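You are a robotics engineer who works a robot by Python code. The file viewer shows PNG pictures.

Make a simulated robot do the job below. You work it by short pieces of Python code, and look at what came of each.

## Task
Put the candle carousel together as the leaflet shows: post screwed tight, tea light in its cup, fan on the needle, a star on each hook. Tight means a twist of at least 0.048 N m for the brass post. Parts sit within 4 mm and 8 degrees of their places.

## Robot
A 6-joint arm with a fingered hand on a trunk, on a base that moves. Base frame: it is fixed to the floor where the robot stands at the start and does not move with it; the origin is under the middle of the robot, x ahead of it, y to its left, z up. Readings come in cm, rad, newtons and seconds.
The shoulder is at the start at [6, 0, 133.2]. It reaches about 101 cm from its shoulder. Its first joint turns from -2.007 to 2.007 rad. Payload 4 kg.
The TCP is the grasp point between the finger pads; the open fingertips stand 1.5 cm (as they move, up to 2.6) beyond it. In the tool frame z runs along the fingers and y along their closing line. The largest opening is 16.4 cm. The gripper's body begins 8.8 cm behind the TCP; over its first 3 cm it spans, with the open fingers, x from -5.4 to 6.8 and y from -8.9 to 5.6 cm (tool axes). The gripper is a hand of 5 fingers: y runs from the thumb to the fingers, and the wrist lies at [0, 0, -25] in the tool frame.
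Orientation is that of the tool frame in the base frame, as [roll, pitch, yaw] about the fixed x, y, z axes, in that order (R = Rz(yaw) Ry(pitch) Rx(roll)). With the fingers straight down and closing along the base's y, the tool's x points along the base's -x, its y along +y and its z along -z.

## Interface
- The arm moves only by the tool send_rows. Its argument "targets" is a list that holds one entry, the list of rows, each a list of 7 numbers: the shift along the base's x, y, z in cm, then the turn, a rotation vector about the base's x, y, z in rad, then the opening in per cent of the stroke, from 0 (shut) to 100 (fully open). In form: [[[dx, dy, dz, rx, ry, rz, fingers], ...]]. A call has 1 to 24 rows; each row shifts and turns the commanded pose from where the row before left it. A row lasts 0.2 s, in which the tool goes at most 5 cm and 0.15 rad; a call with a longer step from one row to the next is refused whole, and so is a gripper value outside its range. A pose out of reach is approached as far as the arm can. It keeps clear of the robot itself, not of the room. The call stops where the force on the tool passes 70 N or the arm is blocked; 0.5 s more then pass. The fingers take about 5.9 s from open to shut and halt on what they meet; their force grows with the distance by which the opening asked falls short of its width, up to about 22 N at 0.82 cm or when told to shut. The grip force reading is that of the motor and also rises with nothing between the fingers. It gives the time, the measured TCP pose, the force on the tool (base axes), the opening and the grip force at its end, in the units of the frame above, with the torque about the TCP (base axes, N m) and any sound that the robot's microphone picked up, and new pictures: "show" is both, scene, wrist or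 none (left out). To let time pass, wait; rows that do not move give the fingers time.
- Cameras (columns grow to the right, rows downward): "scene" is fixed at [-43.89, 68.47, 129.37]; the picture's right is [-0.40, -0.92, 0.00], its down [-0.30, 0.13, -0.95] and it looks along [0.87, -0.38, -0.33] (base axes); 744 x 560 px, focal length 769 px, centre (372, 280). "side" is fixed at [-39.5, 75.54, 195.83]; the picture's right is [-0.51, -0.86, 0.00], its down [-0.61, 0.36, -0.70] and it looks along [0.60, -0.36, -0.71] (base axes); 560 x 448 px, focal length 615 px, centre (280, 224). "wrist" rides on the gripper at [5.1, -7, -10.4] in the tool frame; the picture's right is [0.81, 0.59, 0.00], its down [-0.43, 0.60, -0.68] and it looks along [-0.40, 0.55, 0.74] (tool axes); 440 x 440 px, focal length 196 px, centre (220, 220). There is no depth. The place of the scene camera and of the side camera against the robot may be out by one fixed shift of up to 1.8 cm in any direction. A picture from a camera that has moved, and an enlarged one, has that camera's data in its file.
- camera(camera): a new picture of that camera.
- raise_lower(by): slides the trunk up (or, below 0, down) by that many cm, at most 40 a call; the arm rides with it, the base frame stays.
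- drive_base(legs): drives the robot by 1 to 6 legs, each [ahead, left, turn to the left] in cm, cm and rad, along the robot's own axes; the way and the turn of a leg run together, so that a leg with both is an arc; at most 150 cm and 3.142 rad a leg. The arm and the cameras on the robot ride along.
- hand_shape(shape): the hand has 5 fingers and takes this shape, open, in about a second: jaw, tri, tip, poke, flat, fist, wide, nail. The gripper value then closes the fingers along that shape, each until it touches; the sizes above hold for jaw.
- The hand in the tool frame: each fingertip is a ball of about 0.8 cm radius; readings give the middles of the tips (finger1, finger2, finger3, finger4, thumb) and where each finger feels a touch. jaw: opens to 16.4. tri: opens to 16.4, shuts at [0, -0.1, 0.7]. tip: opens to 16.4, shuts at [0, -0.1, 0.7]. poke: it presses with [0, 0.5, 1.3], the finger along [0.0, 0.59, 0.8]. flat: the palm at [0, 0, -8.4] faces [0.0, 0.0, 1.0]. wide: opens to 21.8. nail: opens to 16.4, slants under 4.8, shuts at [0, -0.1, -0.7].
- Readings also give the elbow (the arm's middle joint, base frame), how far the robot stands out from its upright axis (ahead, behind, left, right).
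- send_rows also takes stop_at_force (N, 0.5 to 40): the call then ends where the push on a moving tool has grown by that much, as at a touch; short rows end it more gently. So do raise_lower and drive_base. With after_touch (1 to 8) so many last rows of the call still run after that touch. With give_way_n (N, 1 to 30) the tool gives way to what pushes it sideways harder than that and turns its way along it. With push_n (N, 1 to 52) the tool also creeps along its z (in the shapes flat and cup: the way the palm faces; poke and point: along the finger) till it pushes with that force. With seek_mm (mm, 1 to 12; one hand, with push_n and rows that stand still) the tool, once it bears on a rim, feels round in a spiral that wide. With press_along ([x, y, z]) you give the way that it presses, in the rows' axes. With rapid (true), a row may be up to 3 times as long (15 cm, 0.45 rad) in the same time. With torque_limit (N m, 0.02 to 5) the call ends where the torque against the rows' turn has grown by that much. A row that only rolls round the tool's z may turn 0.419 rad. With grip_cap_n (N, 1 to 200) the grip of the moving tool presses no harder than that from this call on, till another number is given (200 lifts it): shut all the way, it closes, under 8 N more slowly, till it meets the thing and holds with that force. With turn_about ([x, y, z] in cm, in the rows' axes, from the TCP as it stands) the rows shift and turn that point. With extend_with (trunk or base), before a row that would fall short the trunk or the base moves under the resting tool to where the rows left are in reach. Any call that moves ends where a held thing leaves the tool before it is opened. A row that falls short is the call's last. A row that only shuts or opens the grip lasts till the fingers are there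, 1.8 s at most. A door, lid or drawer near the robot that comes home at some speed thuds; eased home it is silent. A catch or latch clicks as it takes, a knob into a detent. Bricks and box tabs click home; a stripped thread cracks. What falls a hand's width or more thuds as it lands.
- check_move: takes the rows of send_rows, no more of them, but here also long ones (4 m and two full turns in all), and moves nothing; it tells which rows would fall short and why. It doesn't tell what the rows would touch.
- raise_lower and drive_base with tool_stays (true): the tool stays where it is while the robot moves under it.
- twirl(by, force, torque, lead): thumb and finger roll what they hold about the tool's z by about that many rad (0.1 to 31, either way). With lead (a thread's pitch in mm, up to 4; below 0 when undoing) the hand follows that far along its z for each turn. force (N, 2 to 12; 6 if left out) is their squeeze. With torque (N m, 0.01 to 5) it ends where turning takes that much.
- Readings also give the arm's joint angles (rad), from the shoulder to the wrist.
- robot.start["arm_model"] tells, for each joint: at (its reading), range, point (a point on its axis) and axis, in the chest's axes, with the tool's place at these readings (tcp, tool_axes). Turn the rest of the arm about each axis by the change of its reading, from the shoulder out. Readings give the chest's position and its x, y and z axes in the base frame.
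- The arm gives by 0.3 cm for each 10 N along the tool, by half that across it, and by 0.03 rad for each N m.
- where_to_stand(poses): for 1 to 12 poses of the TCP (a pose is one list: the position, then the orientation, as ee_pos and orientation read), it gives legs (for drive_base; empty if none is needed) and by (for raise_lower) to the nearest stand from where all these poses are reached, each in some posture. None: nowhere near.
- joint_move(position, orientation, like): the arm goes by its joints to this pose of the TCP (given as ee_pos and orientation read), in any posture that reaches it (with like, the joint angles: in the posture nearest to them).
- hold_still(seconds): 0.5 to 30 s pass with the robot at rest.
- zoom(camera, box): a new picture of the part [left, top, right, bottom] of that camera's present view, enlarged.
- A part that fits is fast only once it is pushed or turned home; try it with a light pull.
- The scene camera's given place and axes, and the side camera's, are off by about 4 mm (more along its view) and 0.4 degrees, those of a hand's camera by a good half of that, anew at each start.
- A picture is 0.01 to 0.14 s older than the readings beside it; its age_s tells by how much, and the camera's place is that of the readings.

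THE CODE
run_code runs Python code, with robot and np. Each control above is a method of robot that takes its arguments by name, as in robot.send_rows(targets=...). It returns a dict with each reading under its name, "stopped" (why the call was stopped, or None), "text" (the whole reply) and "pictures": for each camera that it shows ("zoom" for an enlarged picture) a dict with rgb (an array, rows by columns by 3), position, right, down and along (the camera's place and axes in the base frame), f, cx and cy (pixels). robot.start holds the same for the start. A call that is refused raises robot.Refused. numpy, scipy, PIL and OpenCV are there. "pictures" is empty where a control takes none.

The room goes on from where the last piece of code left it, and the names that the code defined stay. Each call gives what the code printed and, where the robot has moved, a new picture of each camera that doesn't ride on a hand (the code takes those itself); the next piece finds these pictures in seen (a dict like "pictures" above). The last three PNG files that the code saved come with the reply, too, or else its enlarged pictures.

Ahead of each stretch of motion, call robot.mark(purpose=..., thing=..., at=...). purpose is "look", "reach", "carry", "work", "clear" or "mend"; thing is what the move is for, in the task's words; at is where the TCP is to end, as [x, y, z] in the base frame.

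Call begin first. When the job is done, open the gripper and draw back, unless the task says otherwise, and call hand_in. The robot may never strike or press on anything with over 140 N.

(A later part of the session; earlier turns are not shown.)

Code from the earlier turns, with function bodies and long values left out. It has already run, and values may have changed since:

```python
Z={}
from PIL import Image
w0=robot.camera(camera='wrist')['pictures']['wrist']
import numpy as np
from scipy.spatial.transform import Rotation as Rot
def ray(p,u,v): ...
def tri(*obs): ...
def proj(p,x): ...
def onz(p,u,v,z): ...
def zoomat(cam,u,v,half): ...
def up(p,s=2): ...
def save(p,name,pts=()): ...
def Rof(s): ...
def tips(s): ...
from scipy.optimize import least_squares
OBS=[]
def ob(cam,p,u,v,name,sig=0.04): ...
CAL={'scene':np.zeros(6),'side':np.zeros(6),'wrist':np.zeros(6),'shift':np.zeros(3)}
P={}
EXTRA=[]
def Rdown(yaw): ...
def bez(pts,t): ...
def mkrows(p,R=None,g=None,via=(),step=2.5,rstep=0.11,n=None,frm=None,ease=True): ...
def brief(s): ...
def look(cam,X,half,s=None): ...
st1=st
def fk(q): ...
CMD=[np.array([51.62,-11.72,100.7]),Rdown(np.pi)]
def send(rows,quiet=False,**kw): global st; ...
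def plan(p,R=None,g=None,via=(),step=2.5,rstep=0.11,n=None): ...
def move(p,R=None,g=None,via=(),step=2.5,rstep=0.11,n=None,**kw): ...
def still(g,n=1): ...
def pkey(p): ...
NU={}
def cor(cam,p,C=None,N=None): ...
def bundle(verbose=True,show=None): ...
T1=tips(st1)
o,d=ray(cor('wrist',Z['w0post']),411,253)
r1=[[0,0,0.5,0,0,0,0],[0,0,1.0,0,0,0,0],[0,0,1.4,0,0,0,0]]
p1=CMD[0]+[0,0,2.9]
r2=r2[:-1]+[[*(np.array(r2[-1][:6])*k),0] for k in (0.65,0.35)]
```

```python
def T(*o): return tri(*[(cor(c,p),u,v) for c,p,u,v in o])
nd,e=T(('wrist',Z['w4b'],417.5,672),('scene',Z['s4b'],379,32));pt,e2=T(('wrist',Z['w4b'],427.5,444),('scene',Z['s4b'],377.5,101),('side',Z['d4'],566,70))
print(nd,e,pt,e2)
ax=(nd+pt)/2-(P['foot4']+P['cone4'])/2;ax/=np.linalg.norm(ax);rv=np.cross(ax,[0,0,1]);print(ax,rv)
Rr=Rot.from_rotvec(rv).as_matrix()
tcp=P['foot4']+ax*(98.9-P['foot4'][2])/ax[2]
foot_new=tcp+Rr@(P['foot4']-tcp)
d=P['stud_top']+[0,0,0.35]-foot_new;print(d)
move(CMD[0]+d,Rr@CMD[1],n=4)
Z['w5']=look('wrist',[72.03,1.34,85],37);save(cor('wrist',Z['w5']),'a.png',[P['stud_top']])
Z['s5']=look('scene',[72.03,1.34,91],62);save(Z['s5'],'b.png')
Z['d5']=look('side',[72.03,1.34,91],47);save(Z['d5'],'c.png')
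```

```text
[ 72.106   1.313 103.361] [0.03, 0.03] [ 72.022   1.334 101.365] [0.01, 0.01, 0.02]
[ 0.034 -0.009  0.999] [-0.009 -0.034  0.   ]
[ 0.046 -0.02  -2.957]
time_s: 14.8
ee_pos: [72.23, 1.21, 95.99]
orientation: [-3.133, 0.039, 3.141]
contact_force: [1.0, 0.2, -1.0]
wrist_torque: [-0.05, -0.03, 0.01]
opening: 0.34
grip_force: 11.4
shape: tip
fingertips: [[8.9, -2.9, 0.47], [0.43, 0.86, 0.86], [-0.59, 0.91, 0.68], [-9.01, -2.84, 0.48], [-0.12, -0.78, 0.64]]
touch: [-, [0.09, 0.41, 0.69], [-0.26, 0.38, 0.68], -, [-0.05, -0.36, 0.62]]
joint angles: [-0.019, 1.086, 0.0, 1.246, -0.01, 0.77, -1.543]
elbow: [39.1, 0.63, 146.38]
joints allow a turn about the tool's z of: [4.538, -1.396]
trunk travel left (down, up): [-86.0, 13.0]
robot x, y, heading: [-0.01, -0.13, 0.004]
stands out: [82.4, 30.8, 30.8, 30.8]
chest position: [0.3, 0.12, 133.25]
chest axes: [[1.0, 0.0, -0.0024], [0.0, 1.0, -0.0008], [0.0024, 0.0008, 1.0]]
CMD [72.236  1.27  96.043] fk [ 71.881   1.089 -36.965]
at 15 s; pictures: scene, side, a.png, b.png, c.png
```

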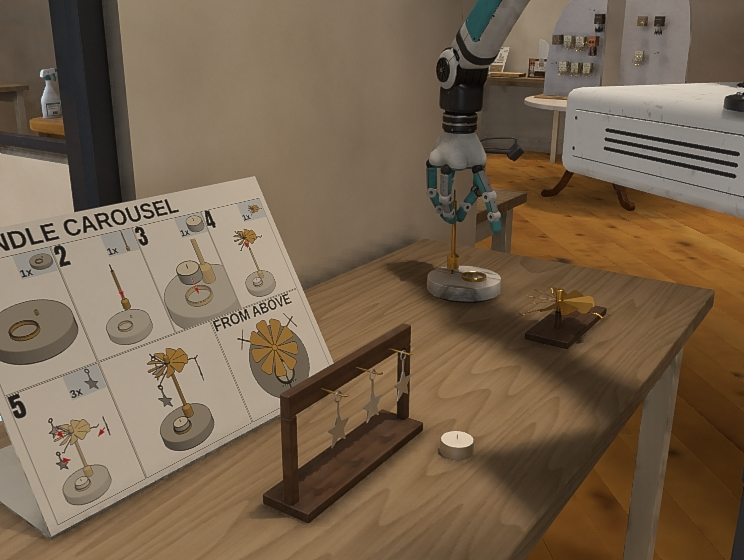

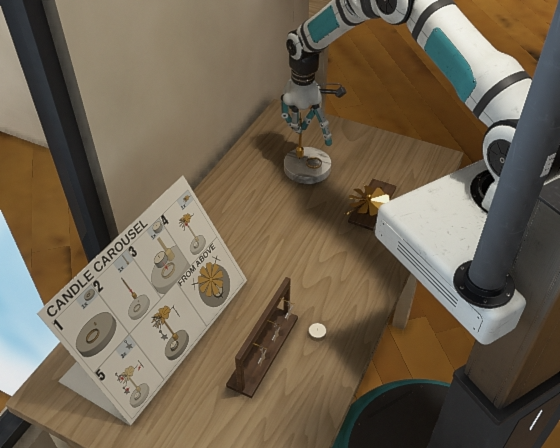

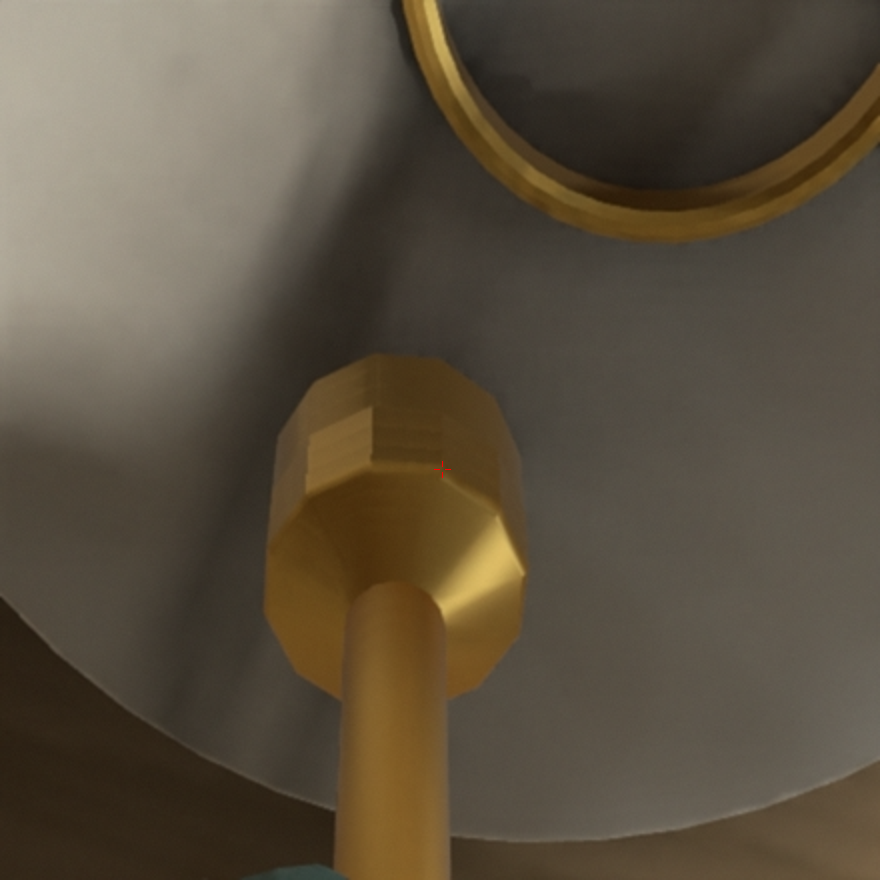

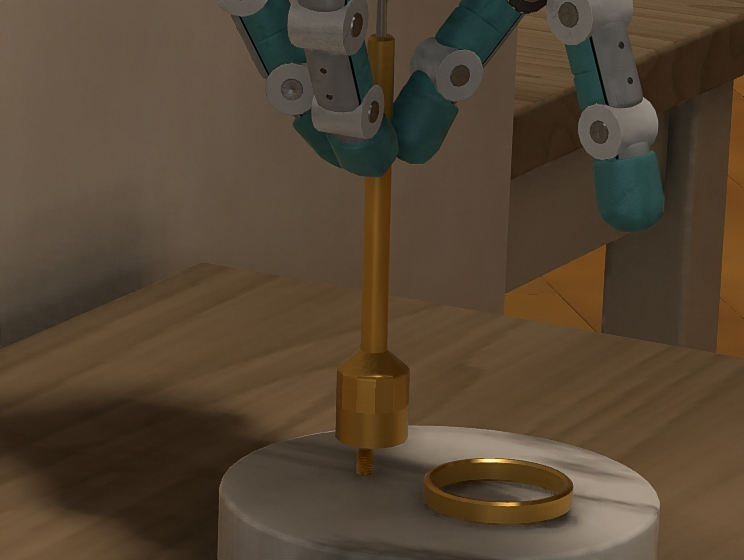

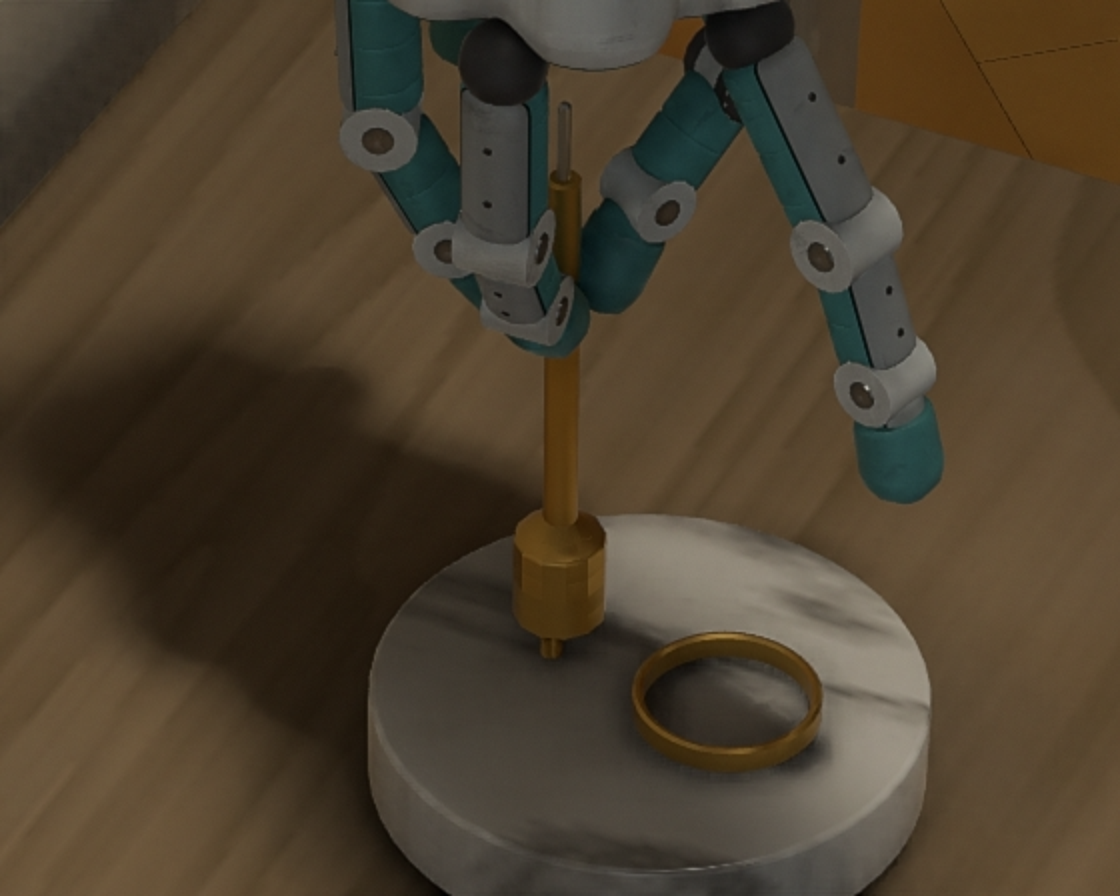

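```python
print((491-Z['w4']['cx'])/Z['w4']['f'],(459-Z['w4']['cy'])/Z['w4']['f'],(398-Z['w5']['cx'])/Z['w5']['f'],(473-Z['w5']['cy'])/Z['w5']['f'])
Z['w5b']=look('wrist',[70.2,0.3,85.6],42);save(cor('wrist',Z['w5b']),'a.png',[P['stud_top'],P['cup']]+[P['cup']+[2.13*np.cos(a),2.13*np.sin(a),0] for a in np.arange(0,6.28,.5)])
Z['s5b']=look('scene',[72.03,1.34,91],62);save(Z['s5b'],'b.png')
print(Z['w5b']['position'],Z['w5']['position'])
print(T(('wrist',Z['w5'],398,473),('scene',Z['s5'],372,437),('side',Z['d5'],559,605)))
print(T(('wrist',Z['w5'],395,627),('scene',Z['s5'],374,350),('side',Z['d5'],561.5,514)))
```

```text
0.02186401440452714 -0.3741747406327703 0.012603961244962693 -0.37837606104775784
[ 66.69  -5.65 106.34] [ 66.69  -5.65 106.34]
(array([72.235,  0.996, 86.042]), [0.03, 0.04, 0.02])
(array([72.205,  1.055, 88.81 ]), [0.07, 0.04, 0.04])
at 15 s; pictures: a.png, b.png
```

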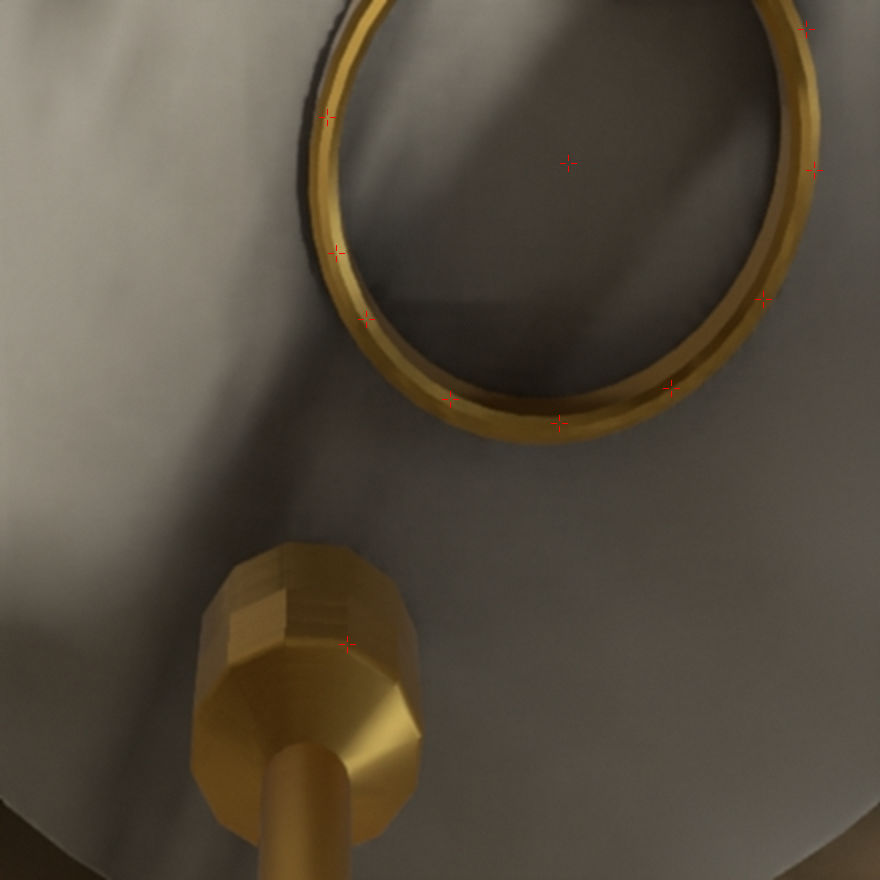

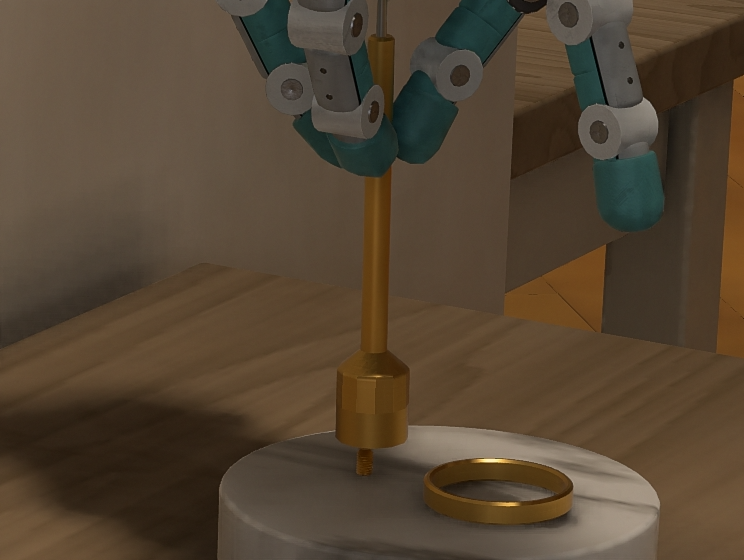

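```python
send([[-0.1,0.13,-0.15,0.017,0.01,0,0]])
Z['w6']=look('wrist',[71.2,0.8,85.6],42);save(cor('wrist',Z['w6']),'a.png',[P['stud_top'],P['cup']]+[P['cup']+[2.13*np.cos(a),2.13*np.sin(a),0] for a in np.arange(0,6.28,.5)])
Z['s6']=look('scene',[72.03,1.34,91],62);save(Z['s6'],'b.png')
```

```text
time_s: 15.9
ee_pos: [72.14, 1.29, 95.96]
orientation: [3.135, 0.024, 3.139]
contact_force: [0.7, 0.7, -1.8]
wrist_torque: [0.01, -0.02, 0.03]
opening: 0.34
grip_force: 12.1
shape: tip
fingertips: [[8.9, -2.9, 0.47], [0.43, 0.86, 0.86], [-0.59, 0.91, 0.68], [-9.01, -2.84, 0.48], [-0.12, -0.78, 0.64]]
touch: [-, [0.13, 0.39, 0.62], [-0.22, 0.48, 0.68], -, [-0.16, -0.3, 0.63]]
joint angles: [-0.014, 1.094, 0.0, 1.232, 0.009, 0.787, -1.562]
elbow: [38.98, 0.59, 146.02]
joints allow a turn about the tool's z of: [4.538, -1.396]
trunk travel left (down, up): [-86.0, 13.0]
robot x, y, heading: [-0.01, -0.13, 0.004]
stands out: [82.3, 30.8, 30.8, 30.8]
chest position: [0.3, 0.13, 133.25]
chest axes: [[1.0, 0.0, -0.0024], [0.0, 1.0, -0.0009], [0.0024, 0.0009, 1.0]]
CMD [72.136  1.4   95.893] fk [ 71.858   1.092 -37.047]
at 16 s; pictures: scene, side, a.png, b.png
```

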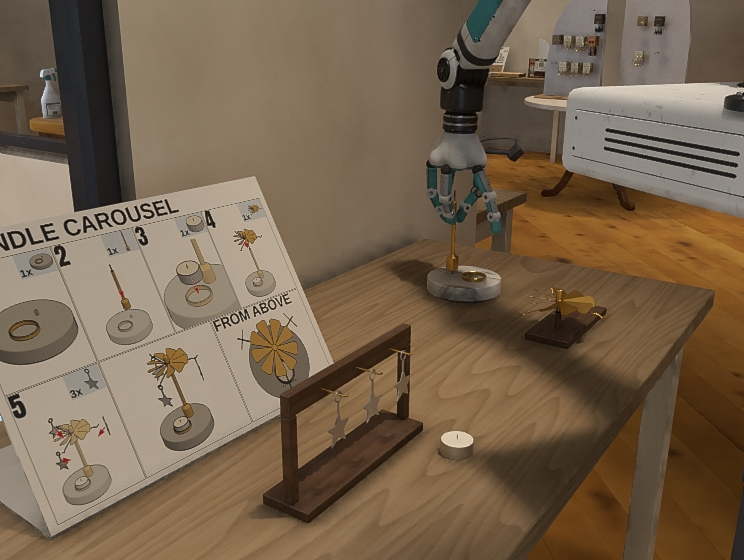

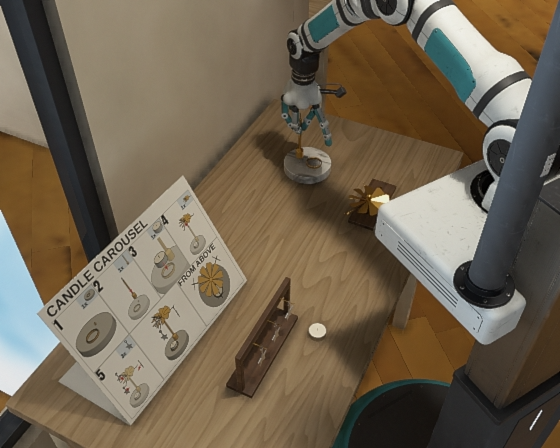

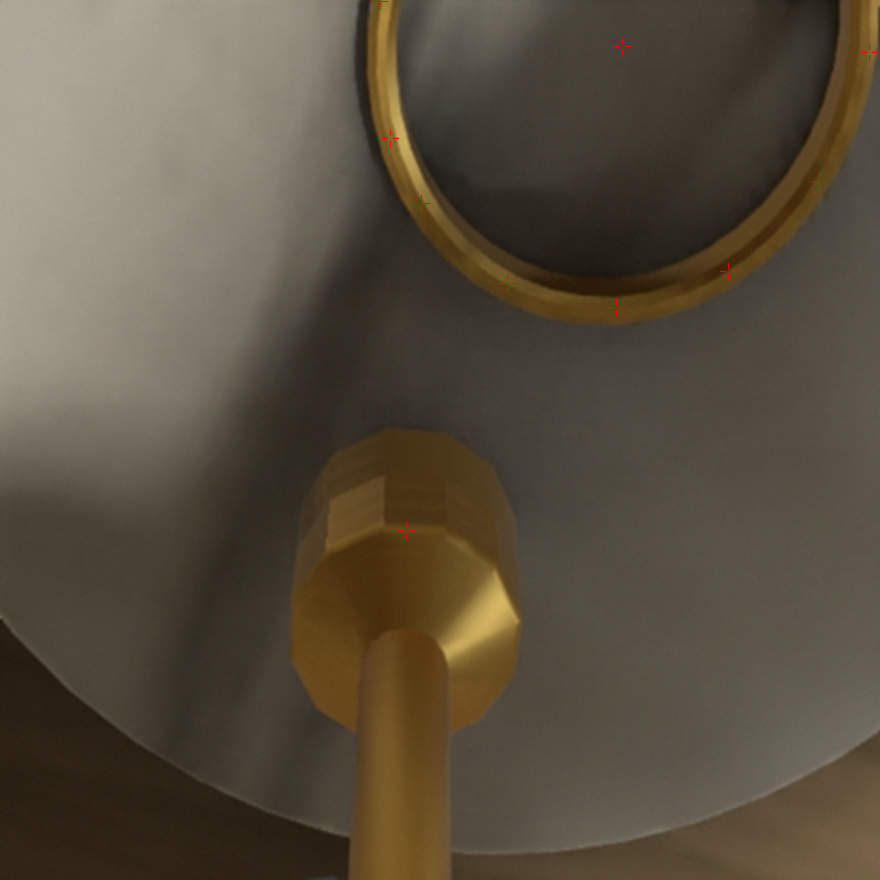

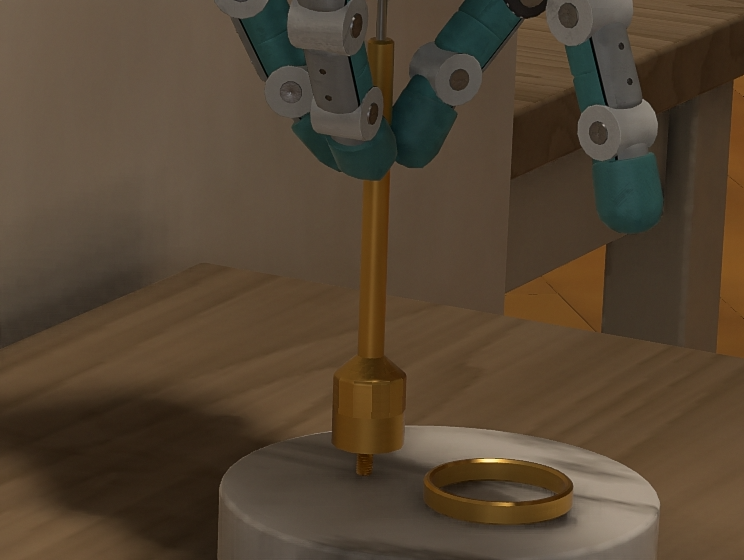

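```python
f6=T(('wrist',Z['w6'],408,535),('scene',Z['s6'],368,442));print(f6,P['stud_top'],proj(cor('scene',Z['s6']),P['stud_top']+[0,0,12.5]))
send([[0.045,0.07,-0.05,0,0,0,0]]+[[0,0,-0.08,0,0,0,0]]*10,stop_at_force=3)
Z['w7']=look('wrist',[71.2,0.8,85.6],42);save(cor('wrist',Z['w7']),'a.png',[P['stud_top'],P['cup']]+[P['cup']+[2.13*np.cos(a),2.13*np.sin(a),0] for a in np.arange(0,6.28,.5)])
Z['s7']=look('scene',[72.03,1.34,91],62);save(Z['s7'],'b.png')
```

```text
(array([71.937,  1.283, 85.978]), [0.01, 0.01]) [71.989  1.327 85.745] [380.632  44.33 ]
time_s: 18.4
ee_pos: [72.2, 1.35, 95.28]
orientation: [3.135, 0.025, 3.139]
contact_force: [-0.9, -1.0, -2.3]
wrist_torque: [-0.01, 0.02, 0.0]
opening: 0.35
grip_force: 12.2
shape: tip
fingertips: [[8.9, -2.9, 0.47], [0.43, 0.86, 0.86], [-0.62, 0.82, 0.71], [-9.01, -2.84, 0.48], [-0.04, -0.92, 0.54]]
touch: [-, [0.16, 0.32, 0.71], [-0.33, 0.33, 0.57], -, [-0.11, -0.29, 0.57]]
joint angles: [-0.016, 1.108, 0.0, 1.223, 0.009, 0.784, -1.56]
elbow: [39.68, 0.52, 145.22]
joints allow a turn about the tool's z of: [4.538, -1.396]
trunk travel left (down, up): [-86.0, 13.0]
robot x, y, heading: [-0.01, -0.13, 0.004]
stands out: [82.3, 30.8, 30.8, 30.8]
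chest position: [0.3, 0.11, 133.25]
chest axes: [[1.0, 0.0, -0.0024], [0.0, 1.0, -0.0008], [0.0024, 0.0008, 1.0]]
stopped in row 10: the force on the tool changed by as much as was asked; the commanded pose now lies on the row's line, as far along as the tool got
CMD [72.2   1.35 95.28] fk [ 71.856   1.224 -37.674]
at 18 s; pictures: scene, side, a.png, b.png
```

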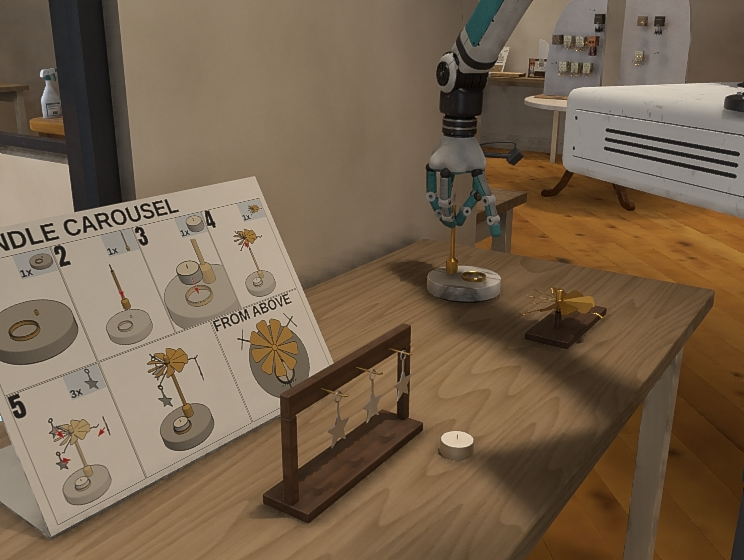

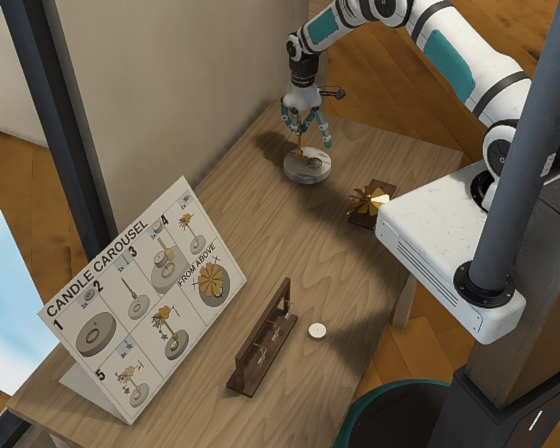

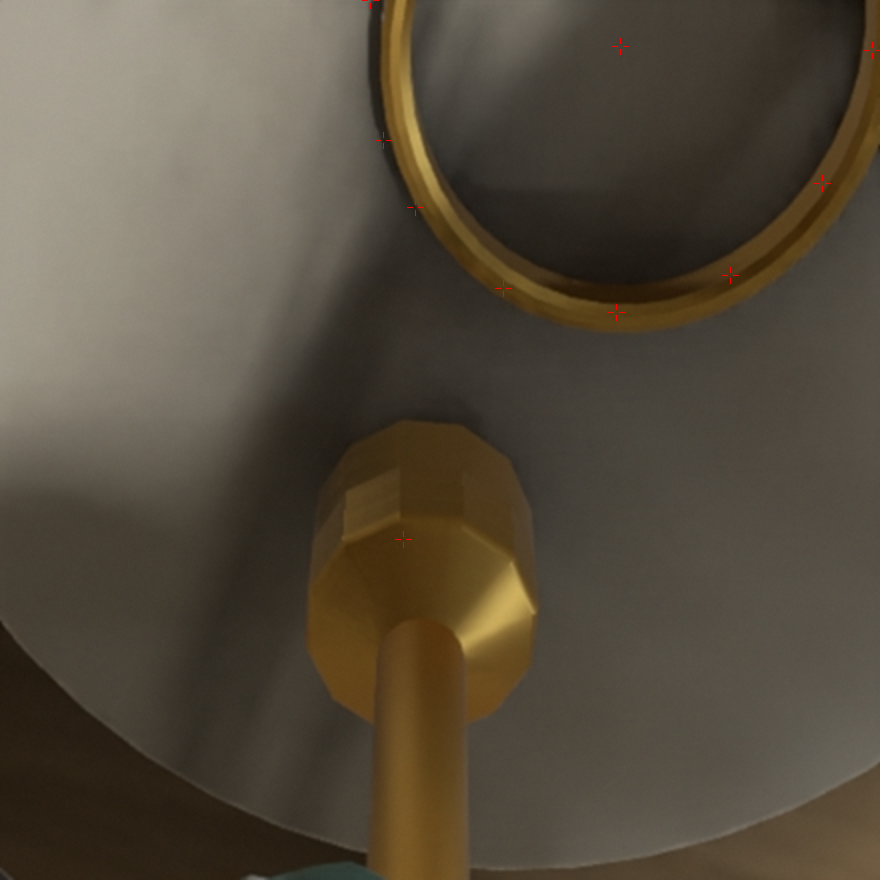

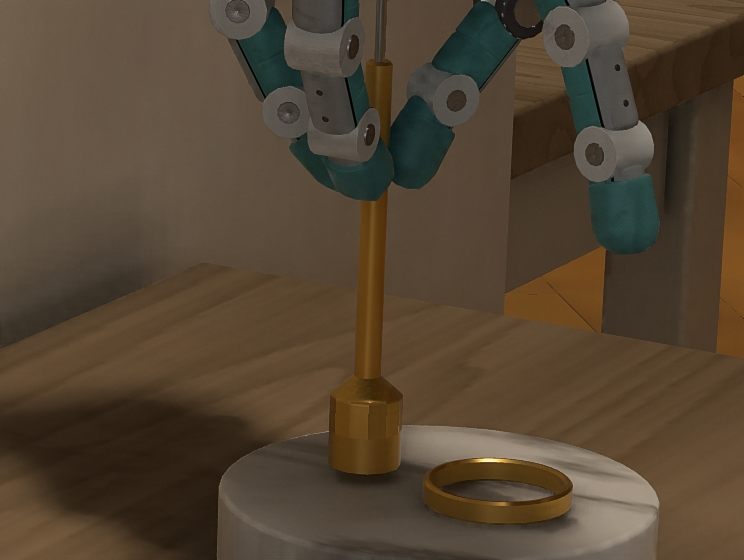

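```python
robot.mark(purpose='work',thing='brass post',at=[72.2,1.35,94.9])
st=robot.twirl(by=6.3,force=8,torque=0.065,lead=0.8);print(st['text'])
Z['w8']=look('wrist',[71.2,0.8,85.6],42);save(cor('wrist',Z['w8']),'a.png',[P['stud_top'],P['cup']]+[P['cup']+[2.13*np.cos(a),2.13*np.sin(a),0] for a in np.arange(0,6.28,.5)])
Z['s8']=look('scene',[72.03,1.34,91],62);save(Z['s8'],'b.png')
```

```text
time_s: 34.5
ee_pos: [72.26, 1.4, 95.14]
orientation: [-3.134, -0.023, -0.019]
contact_force: [0.0, -0.3, -0.5]
mean force: [-0.05, 0.04, -0.42]
wrist_torque: [-0.01, 0.0, 0.01]
opening: 0.84
grip_force: 0.0
shape: tip
fingertips: [[10.9, -3.59, -0.77], [0.8, 1.17, 0.69], [-0.67, 1.14, 0.68], [-10.28, -3.36, -0.24], [-0.06, -1.25, 0.67]]
joint angles: [-0.017, 1.114, 0.0, 1.215, 0.009, 0.789, 1.6]
elbow: [39.06, 0.46, 145.21]
trunk travel left (down, up): [-86.0, 13.0]
robot x, y, heading: [-0.01, -0.13, 0.004]
stands out: [84.6, 30.8, 30.8, 30.8]
chest position: [0.29, 0.13, 133.25]
chest axes: [[1.0, 0.0, -0.0023], [0.0, 1.0, -0.0009], [0.0023, 0.0009, 1.0]]
fingers rolled: 6.301
strokes: 3
at 34 s; pictures: scene, side, a.png, b.png
```

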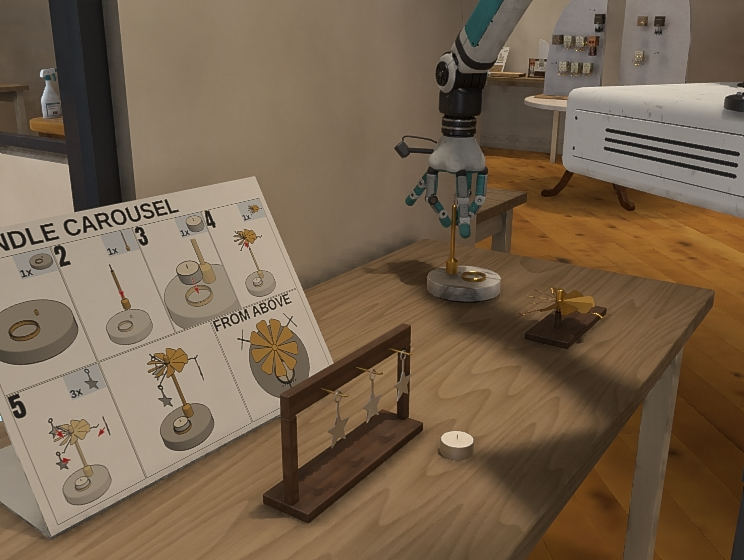

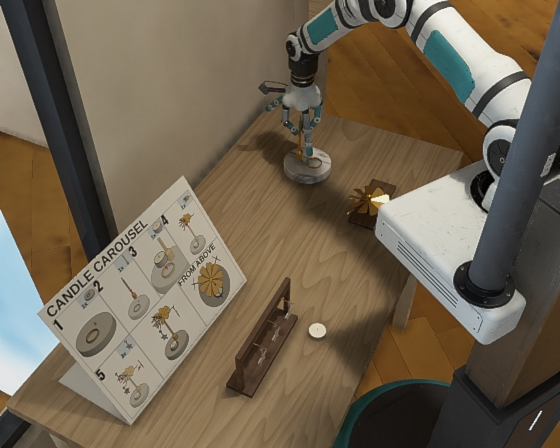

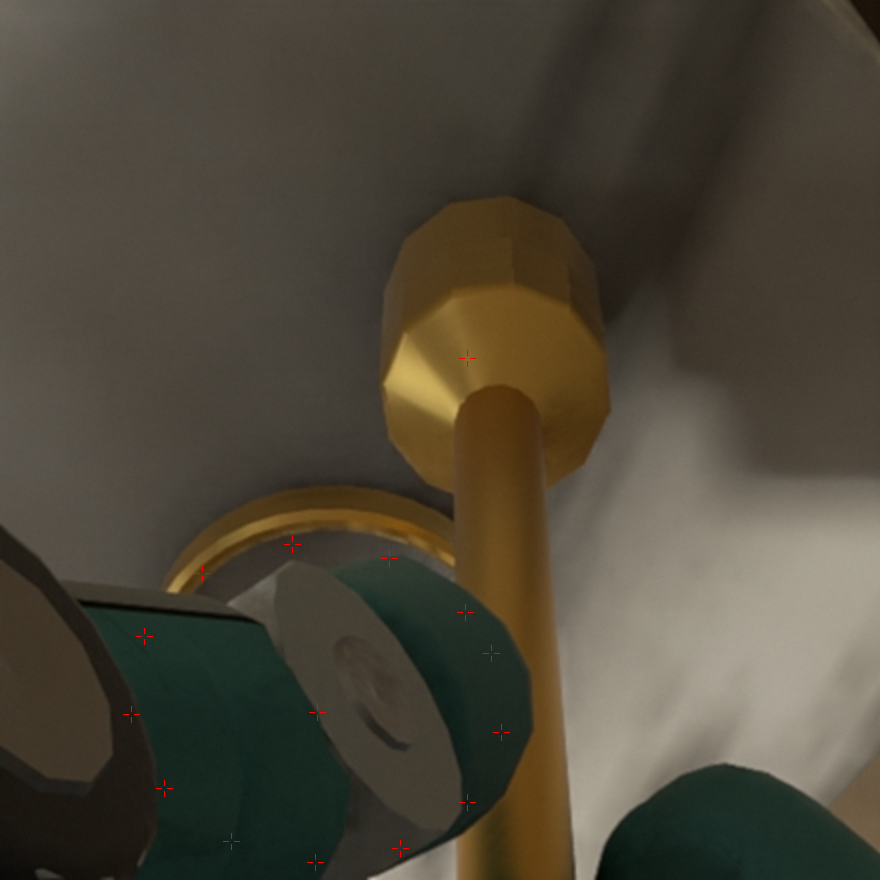

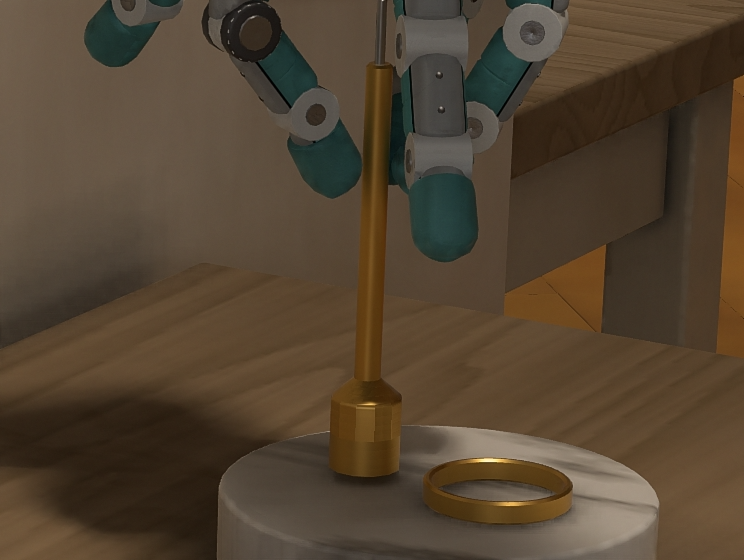

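```python
Z['w8b']=up(zoomat('wrist',222,235,55));save(Z['w8b'],'a.png')
Z['d8']=look('side',[72.03,1.34,91],47);save(Z['d8'],'c.png')
st=robot.twirl(by=31,force=8,torque=0.065,lead=1.0);print(st['text'])
Z['s9']=look('scene',[72.03,1.34,91],62);save(Z['s9'],'b.png')
```

```text
time_s: 94.5
ee_pos: [72.33, 1.31, 94.62]
orientation: [-3.118, -0.011, -1.084]
contact_force: [0.2, 0.1, 0.2]
mean force: [-0.53, 0.16, -0.88]
wrist_torque: [0.01, 0.0, 0.02]
opening: 0.76
grip_force: 0.0
shape: tip
fingertips: [[10.13, -3.23, -0.12], [0.93, 0.87, 0.7], [-0.55, 1.19, 0.58], [-9.89, -3.18, -0.01], [0.03, -1.21, 0.7]]
joint angles: [-0.019, 1.122, 0.0, 1.211, 0.002, 0.78, 2.672]
elbow: [39.52, 0.58, 144.91]
trunk travel left (down, up): [-86.0, 13.0]
robot x, y, heading: [-0.01, -0.13, 0.004]
stands out: [83.6, 30.8, 30.8, 30.8]
chest position: [0.29, 0.13, 133.25]
chest axes: [[1.0, 0.0, -0.0023], [0.0, 1.0, -0.0009], [0.0023, 0.0009, 1.0]]
fingers rolled: 19.897
strokes: 7
at 95 s; pictures: scene, side, a.png, c.png, b.png
```

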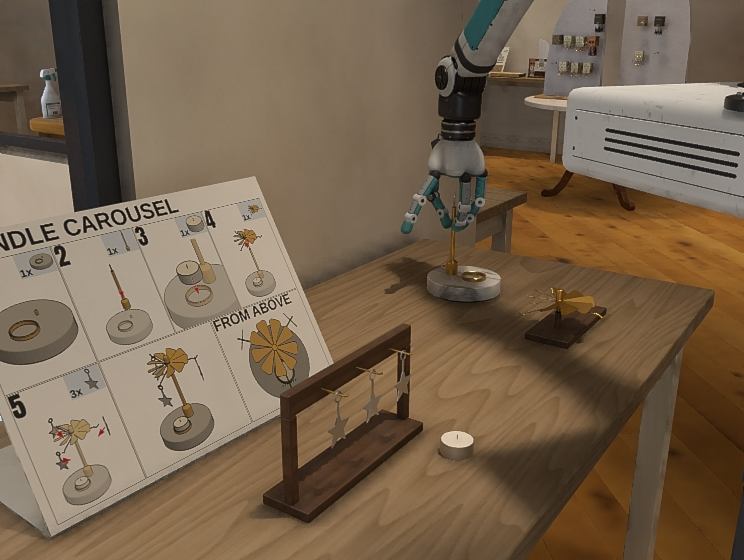

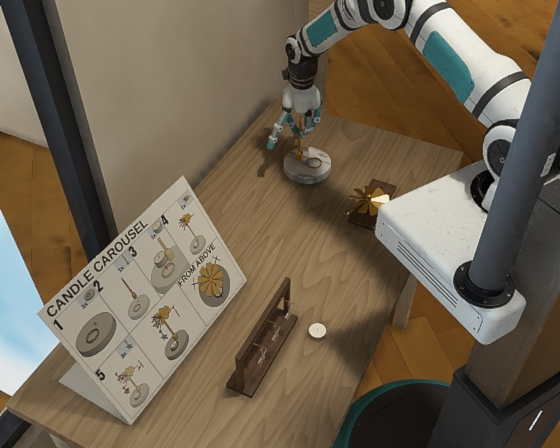

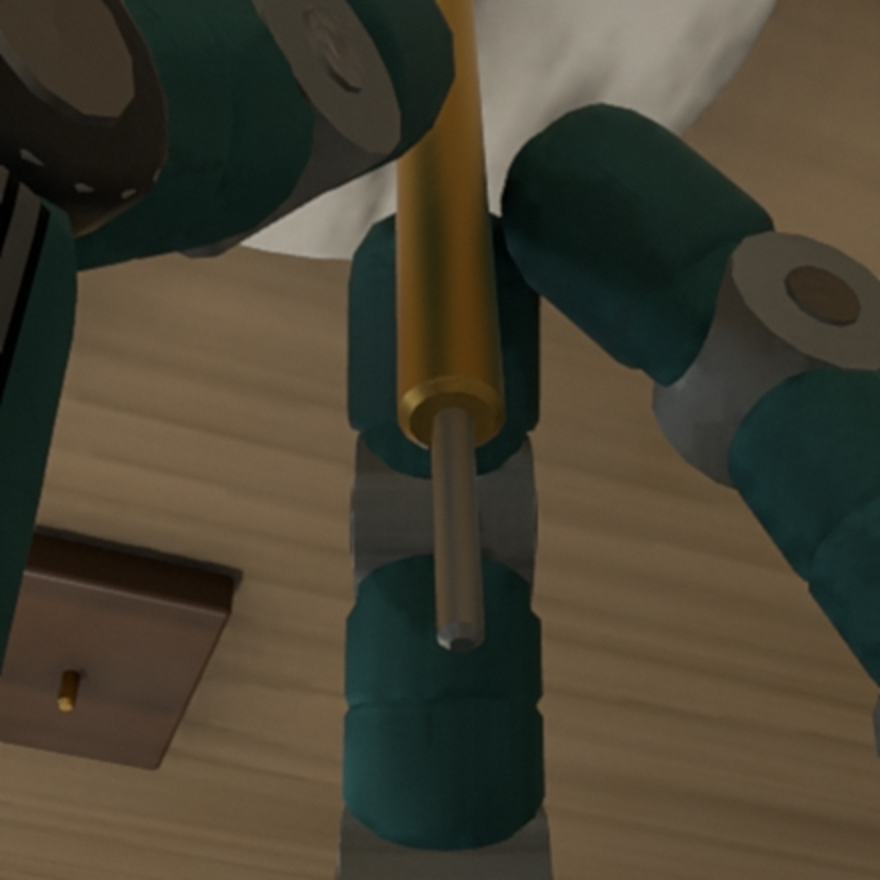

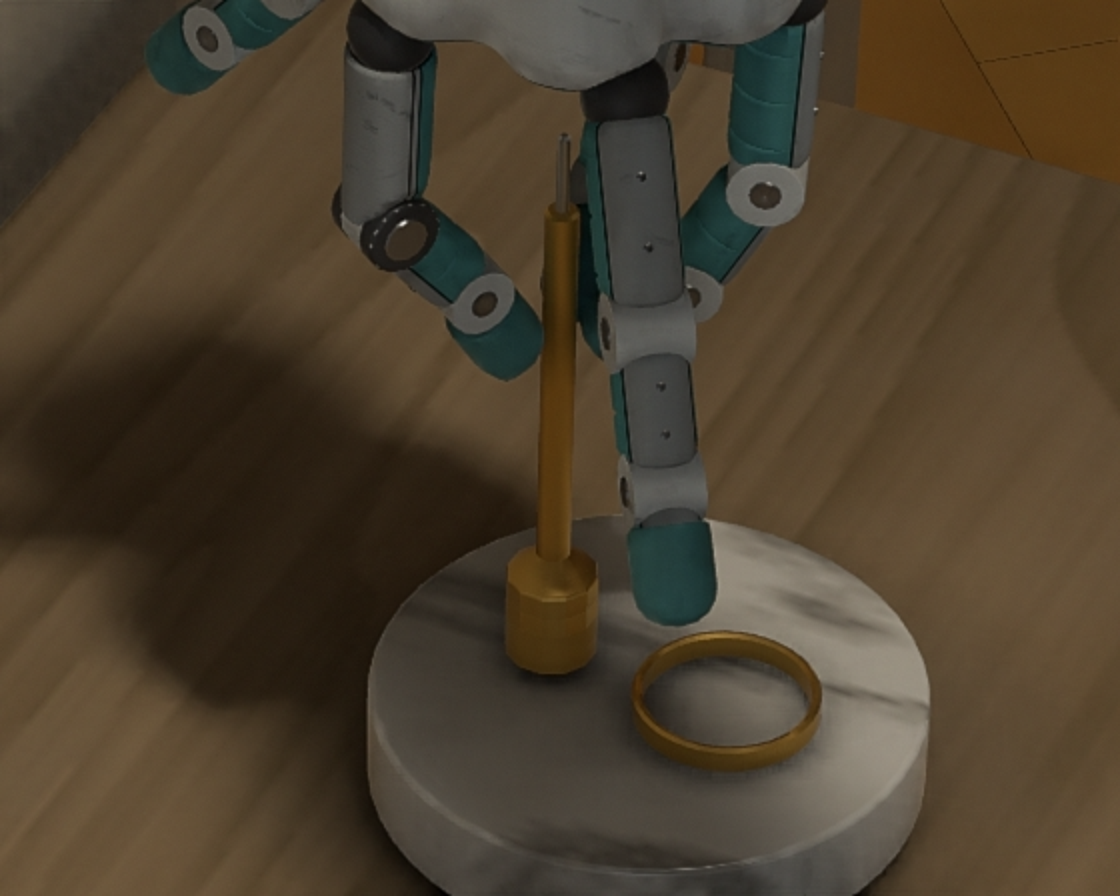

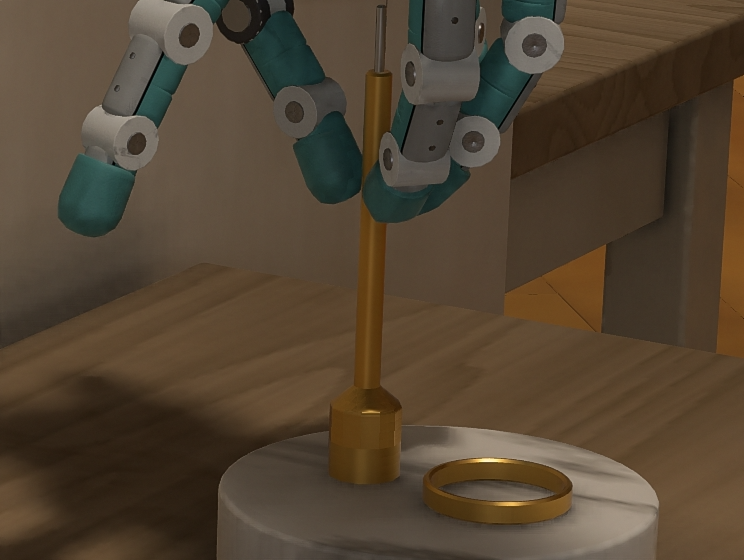

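```python
print({k:v for k,v in st.items() if k not in('text','pictures')})
Z['w9']=look('wrist',[71.2,0.8,85.6],42);save(Z['w9'],'a.png')
Z['w9b']=up(zoomat('wrist',222,235,55));save(Z['w9b'],'c.png')
def crop(p,box,s=4):
    im=Image.fromarray(p['rgb']).crop(box);return im.resize((im.width*s,im.height*s),Image.BICUBIC)
def hcat(ims):
    W=sum(i.width for i in ims);H=max(i.height for i in ims);o=Image.new('RGB',(W,H));x=0
    for i in ims:o.paste(i,(x,0));x+=i.width
    return o
hcat([crop(Z[k],(315,370,415,500),3) for k in('s4','s7','s8','s9')]).save('b.png')
```

```text
{'stopped': None, 'time_s': 94.5, 'ee_pos': [72.33, 1.31, 94.62], 'orientation': [-3.118, -0.011, -1.084], 'contact_force': [0.2, 0.1, 0.2], 'mean force': [-0.53, 0.16, -0.88], 'wrist_torque': [0.01, 0.0, 0.02], 'opening': 0.76, 'grip_force': 0.0, 'shape': 'tip', 'fingertips': [[10.13, -3.23, -0.12], [0.93, 0.87, 0.7], [-0.55, 1.19, 0.58], [-9.89, -3.18, -0.01], [0.03, -1.21, 0.7]], 'joint angles': [-0.019, 1.122, 0.0, 1.211, 0.002, 0.78, 2.672], 'elbow': [39.52, 0.58, 144.91], 'trunk travel left (down, up)': [-86.0, 13.0], 'robot x, y, heading': [-0.01, -0.13, 0.004], 'stands out': [83.6, 30.8, 30.8, 30.8], 'chest position': [0.29, 0.13, 133.25], 'chest axes': [[1.0, 0.0, -0.0023], [0.0, 1.0, -0.0009], [0.0023, 0.0009, 1.0]], 'fingers rolled': 19.897, 'strokes': 7}
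at 95 s; pictures: a.png, c.png, b.png
```

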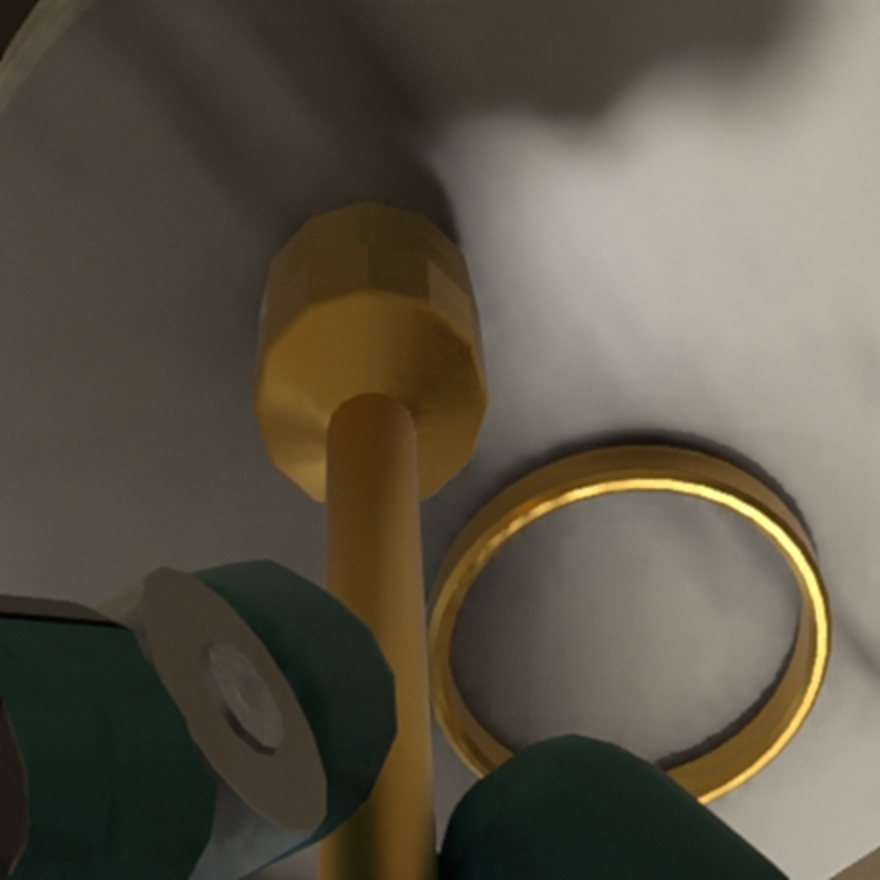

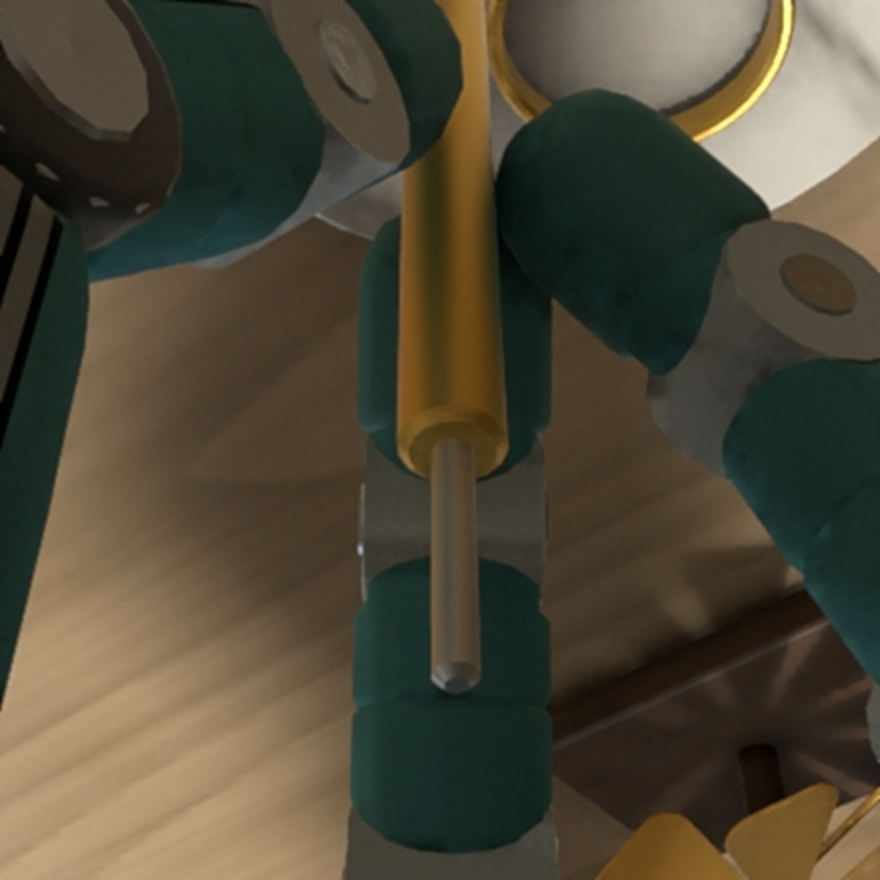

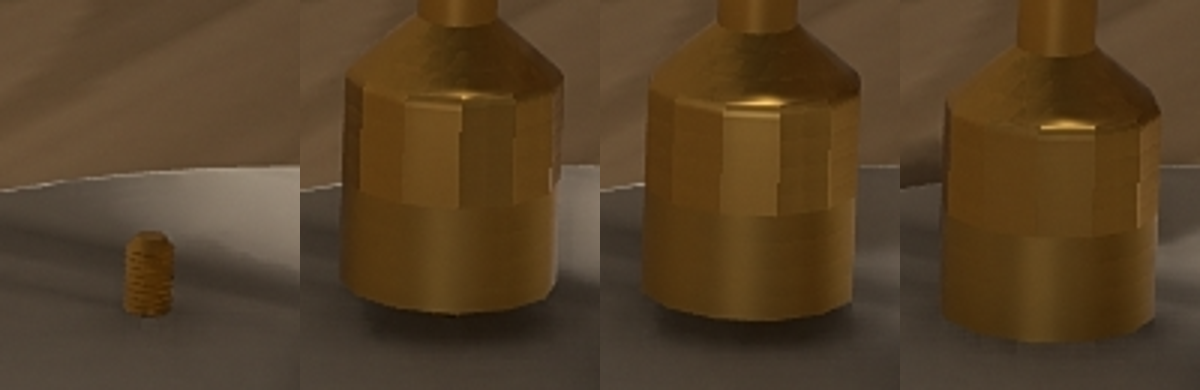

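```python
st=robot.twirl(by=9,force=10,torque=0.065,lead=0.8);print(st['text']);print(st['stopped'])
Z['s10']=look('scene',[72.03,1.34,91],62);save(Z['s10'],'a.png')
hcat([crop(Z[k],(315,370,415,500),3) for k in('s4','s8','s9','s10')]).save('b.png')
```

```text
time_s: 113.2
ee_pos: [72.72, 1.22, 94.45]
orientation: [3.133, -0.021, -0.146]
contact_force: [1.2, 0.9, 0.2]
mean force: [0.01, 0.0, -0.11]
wrist_torque: [0.0, 0.01, -0.01]
opening: 0.0
grip_force: 10.5
shape: tip
fingertips: [[8.93, -2.86, 0.47], [0.57, 0.46, 0.79], [-0.59, 0.44, 0.87], [-9.0, -2.93, 0.41], [0.02, -0.51, 0.55]]
joint angles: [-0.021, 1.138, 0.0, 1.185, -0.016, 0.798, 1.747]
elbow: [39.45, 0.87, 144.5]
trunk travel left (down, up): [-86.0, 13.0]
robot x, y, heading: [-0.01, -0.13, 0.004]
stands out: [82.9, 30.8, 30.8, 30.8]
chest position: [0.29, 0.13, 133.25]
chest axes: [[1.0, 0.0, -0.0024], [0.0, 1.0, -0.0009], [0.0024, 0.0009, 1.0]]
fingers rolled: 2.321
strokes: 2
stopped: the grip shut on nothing
the grip shut on nothing
at 113 s; pictures: scene, side, a.png, b.png
```

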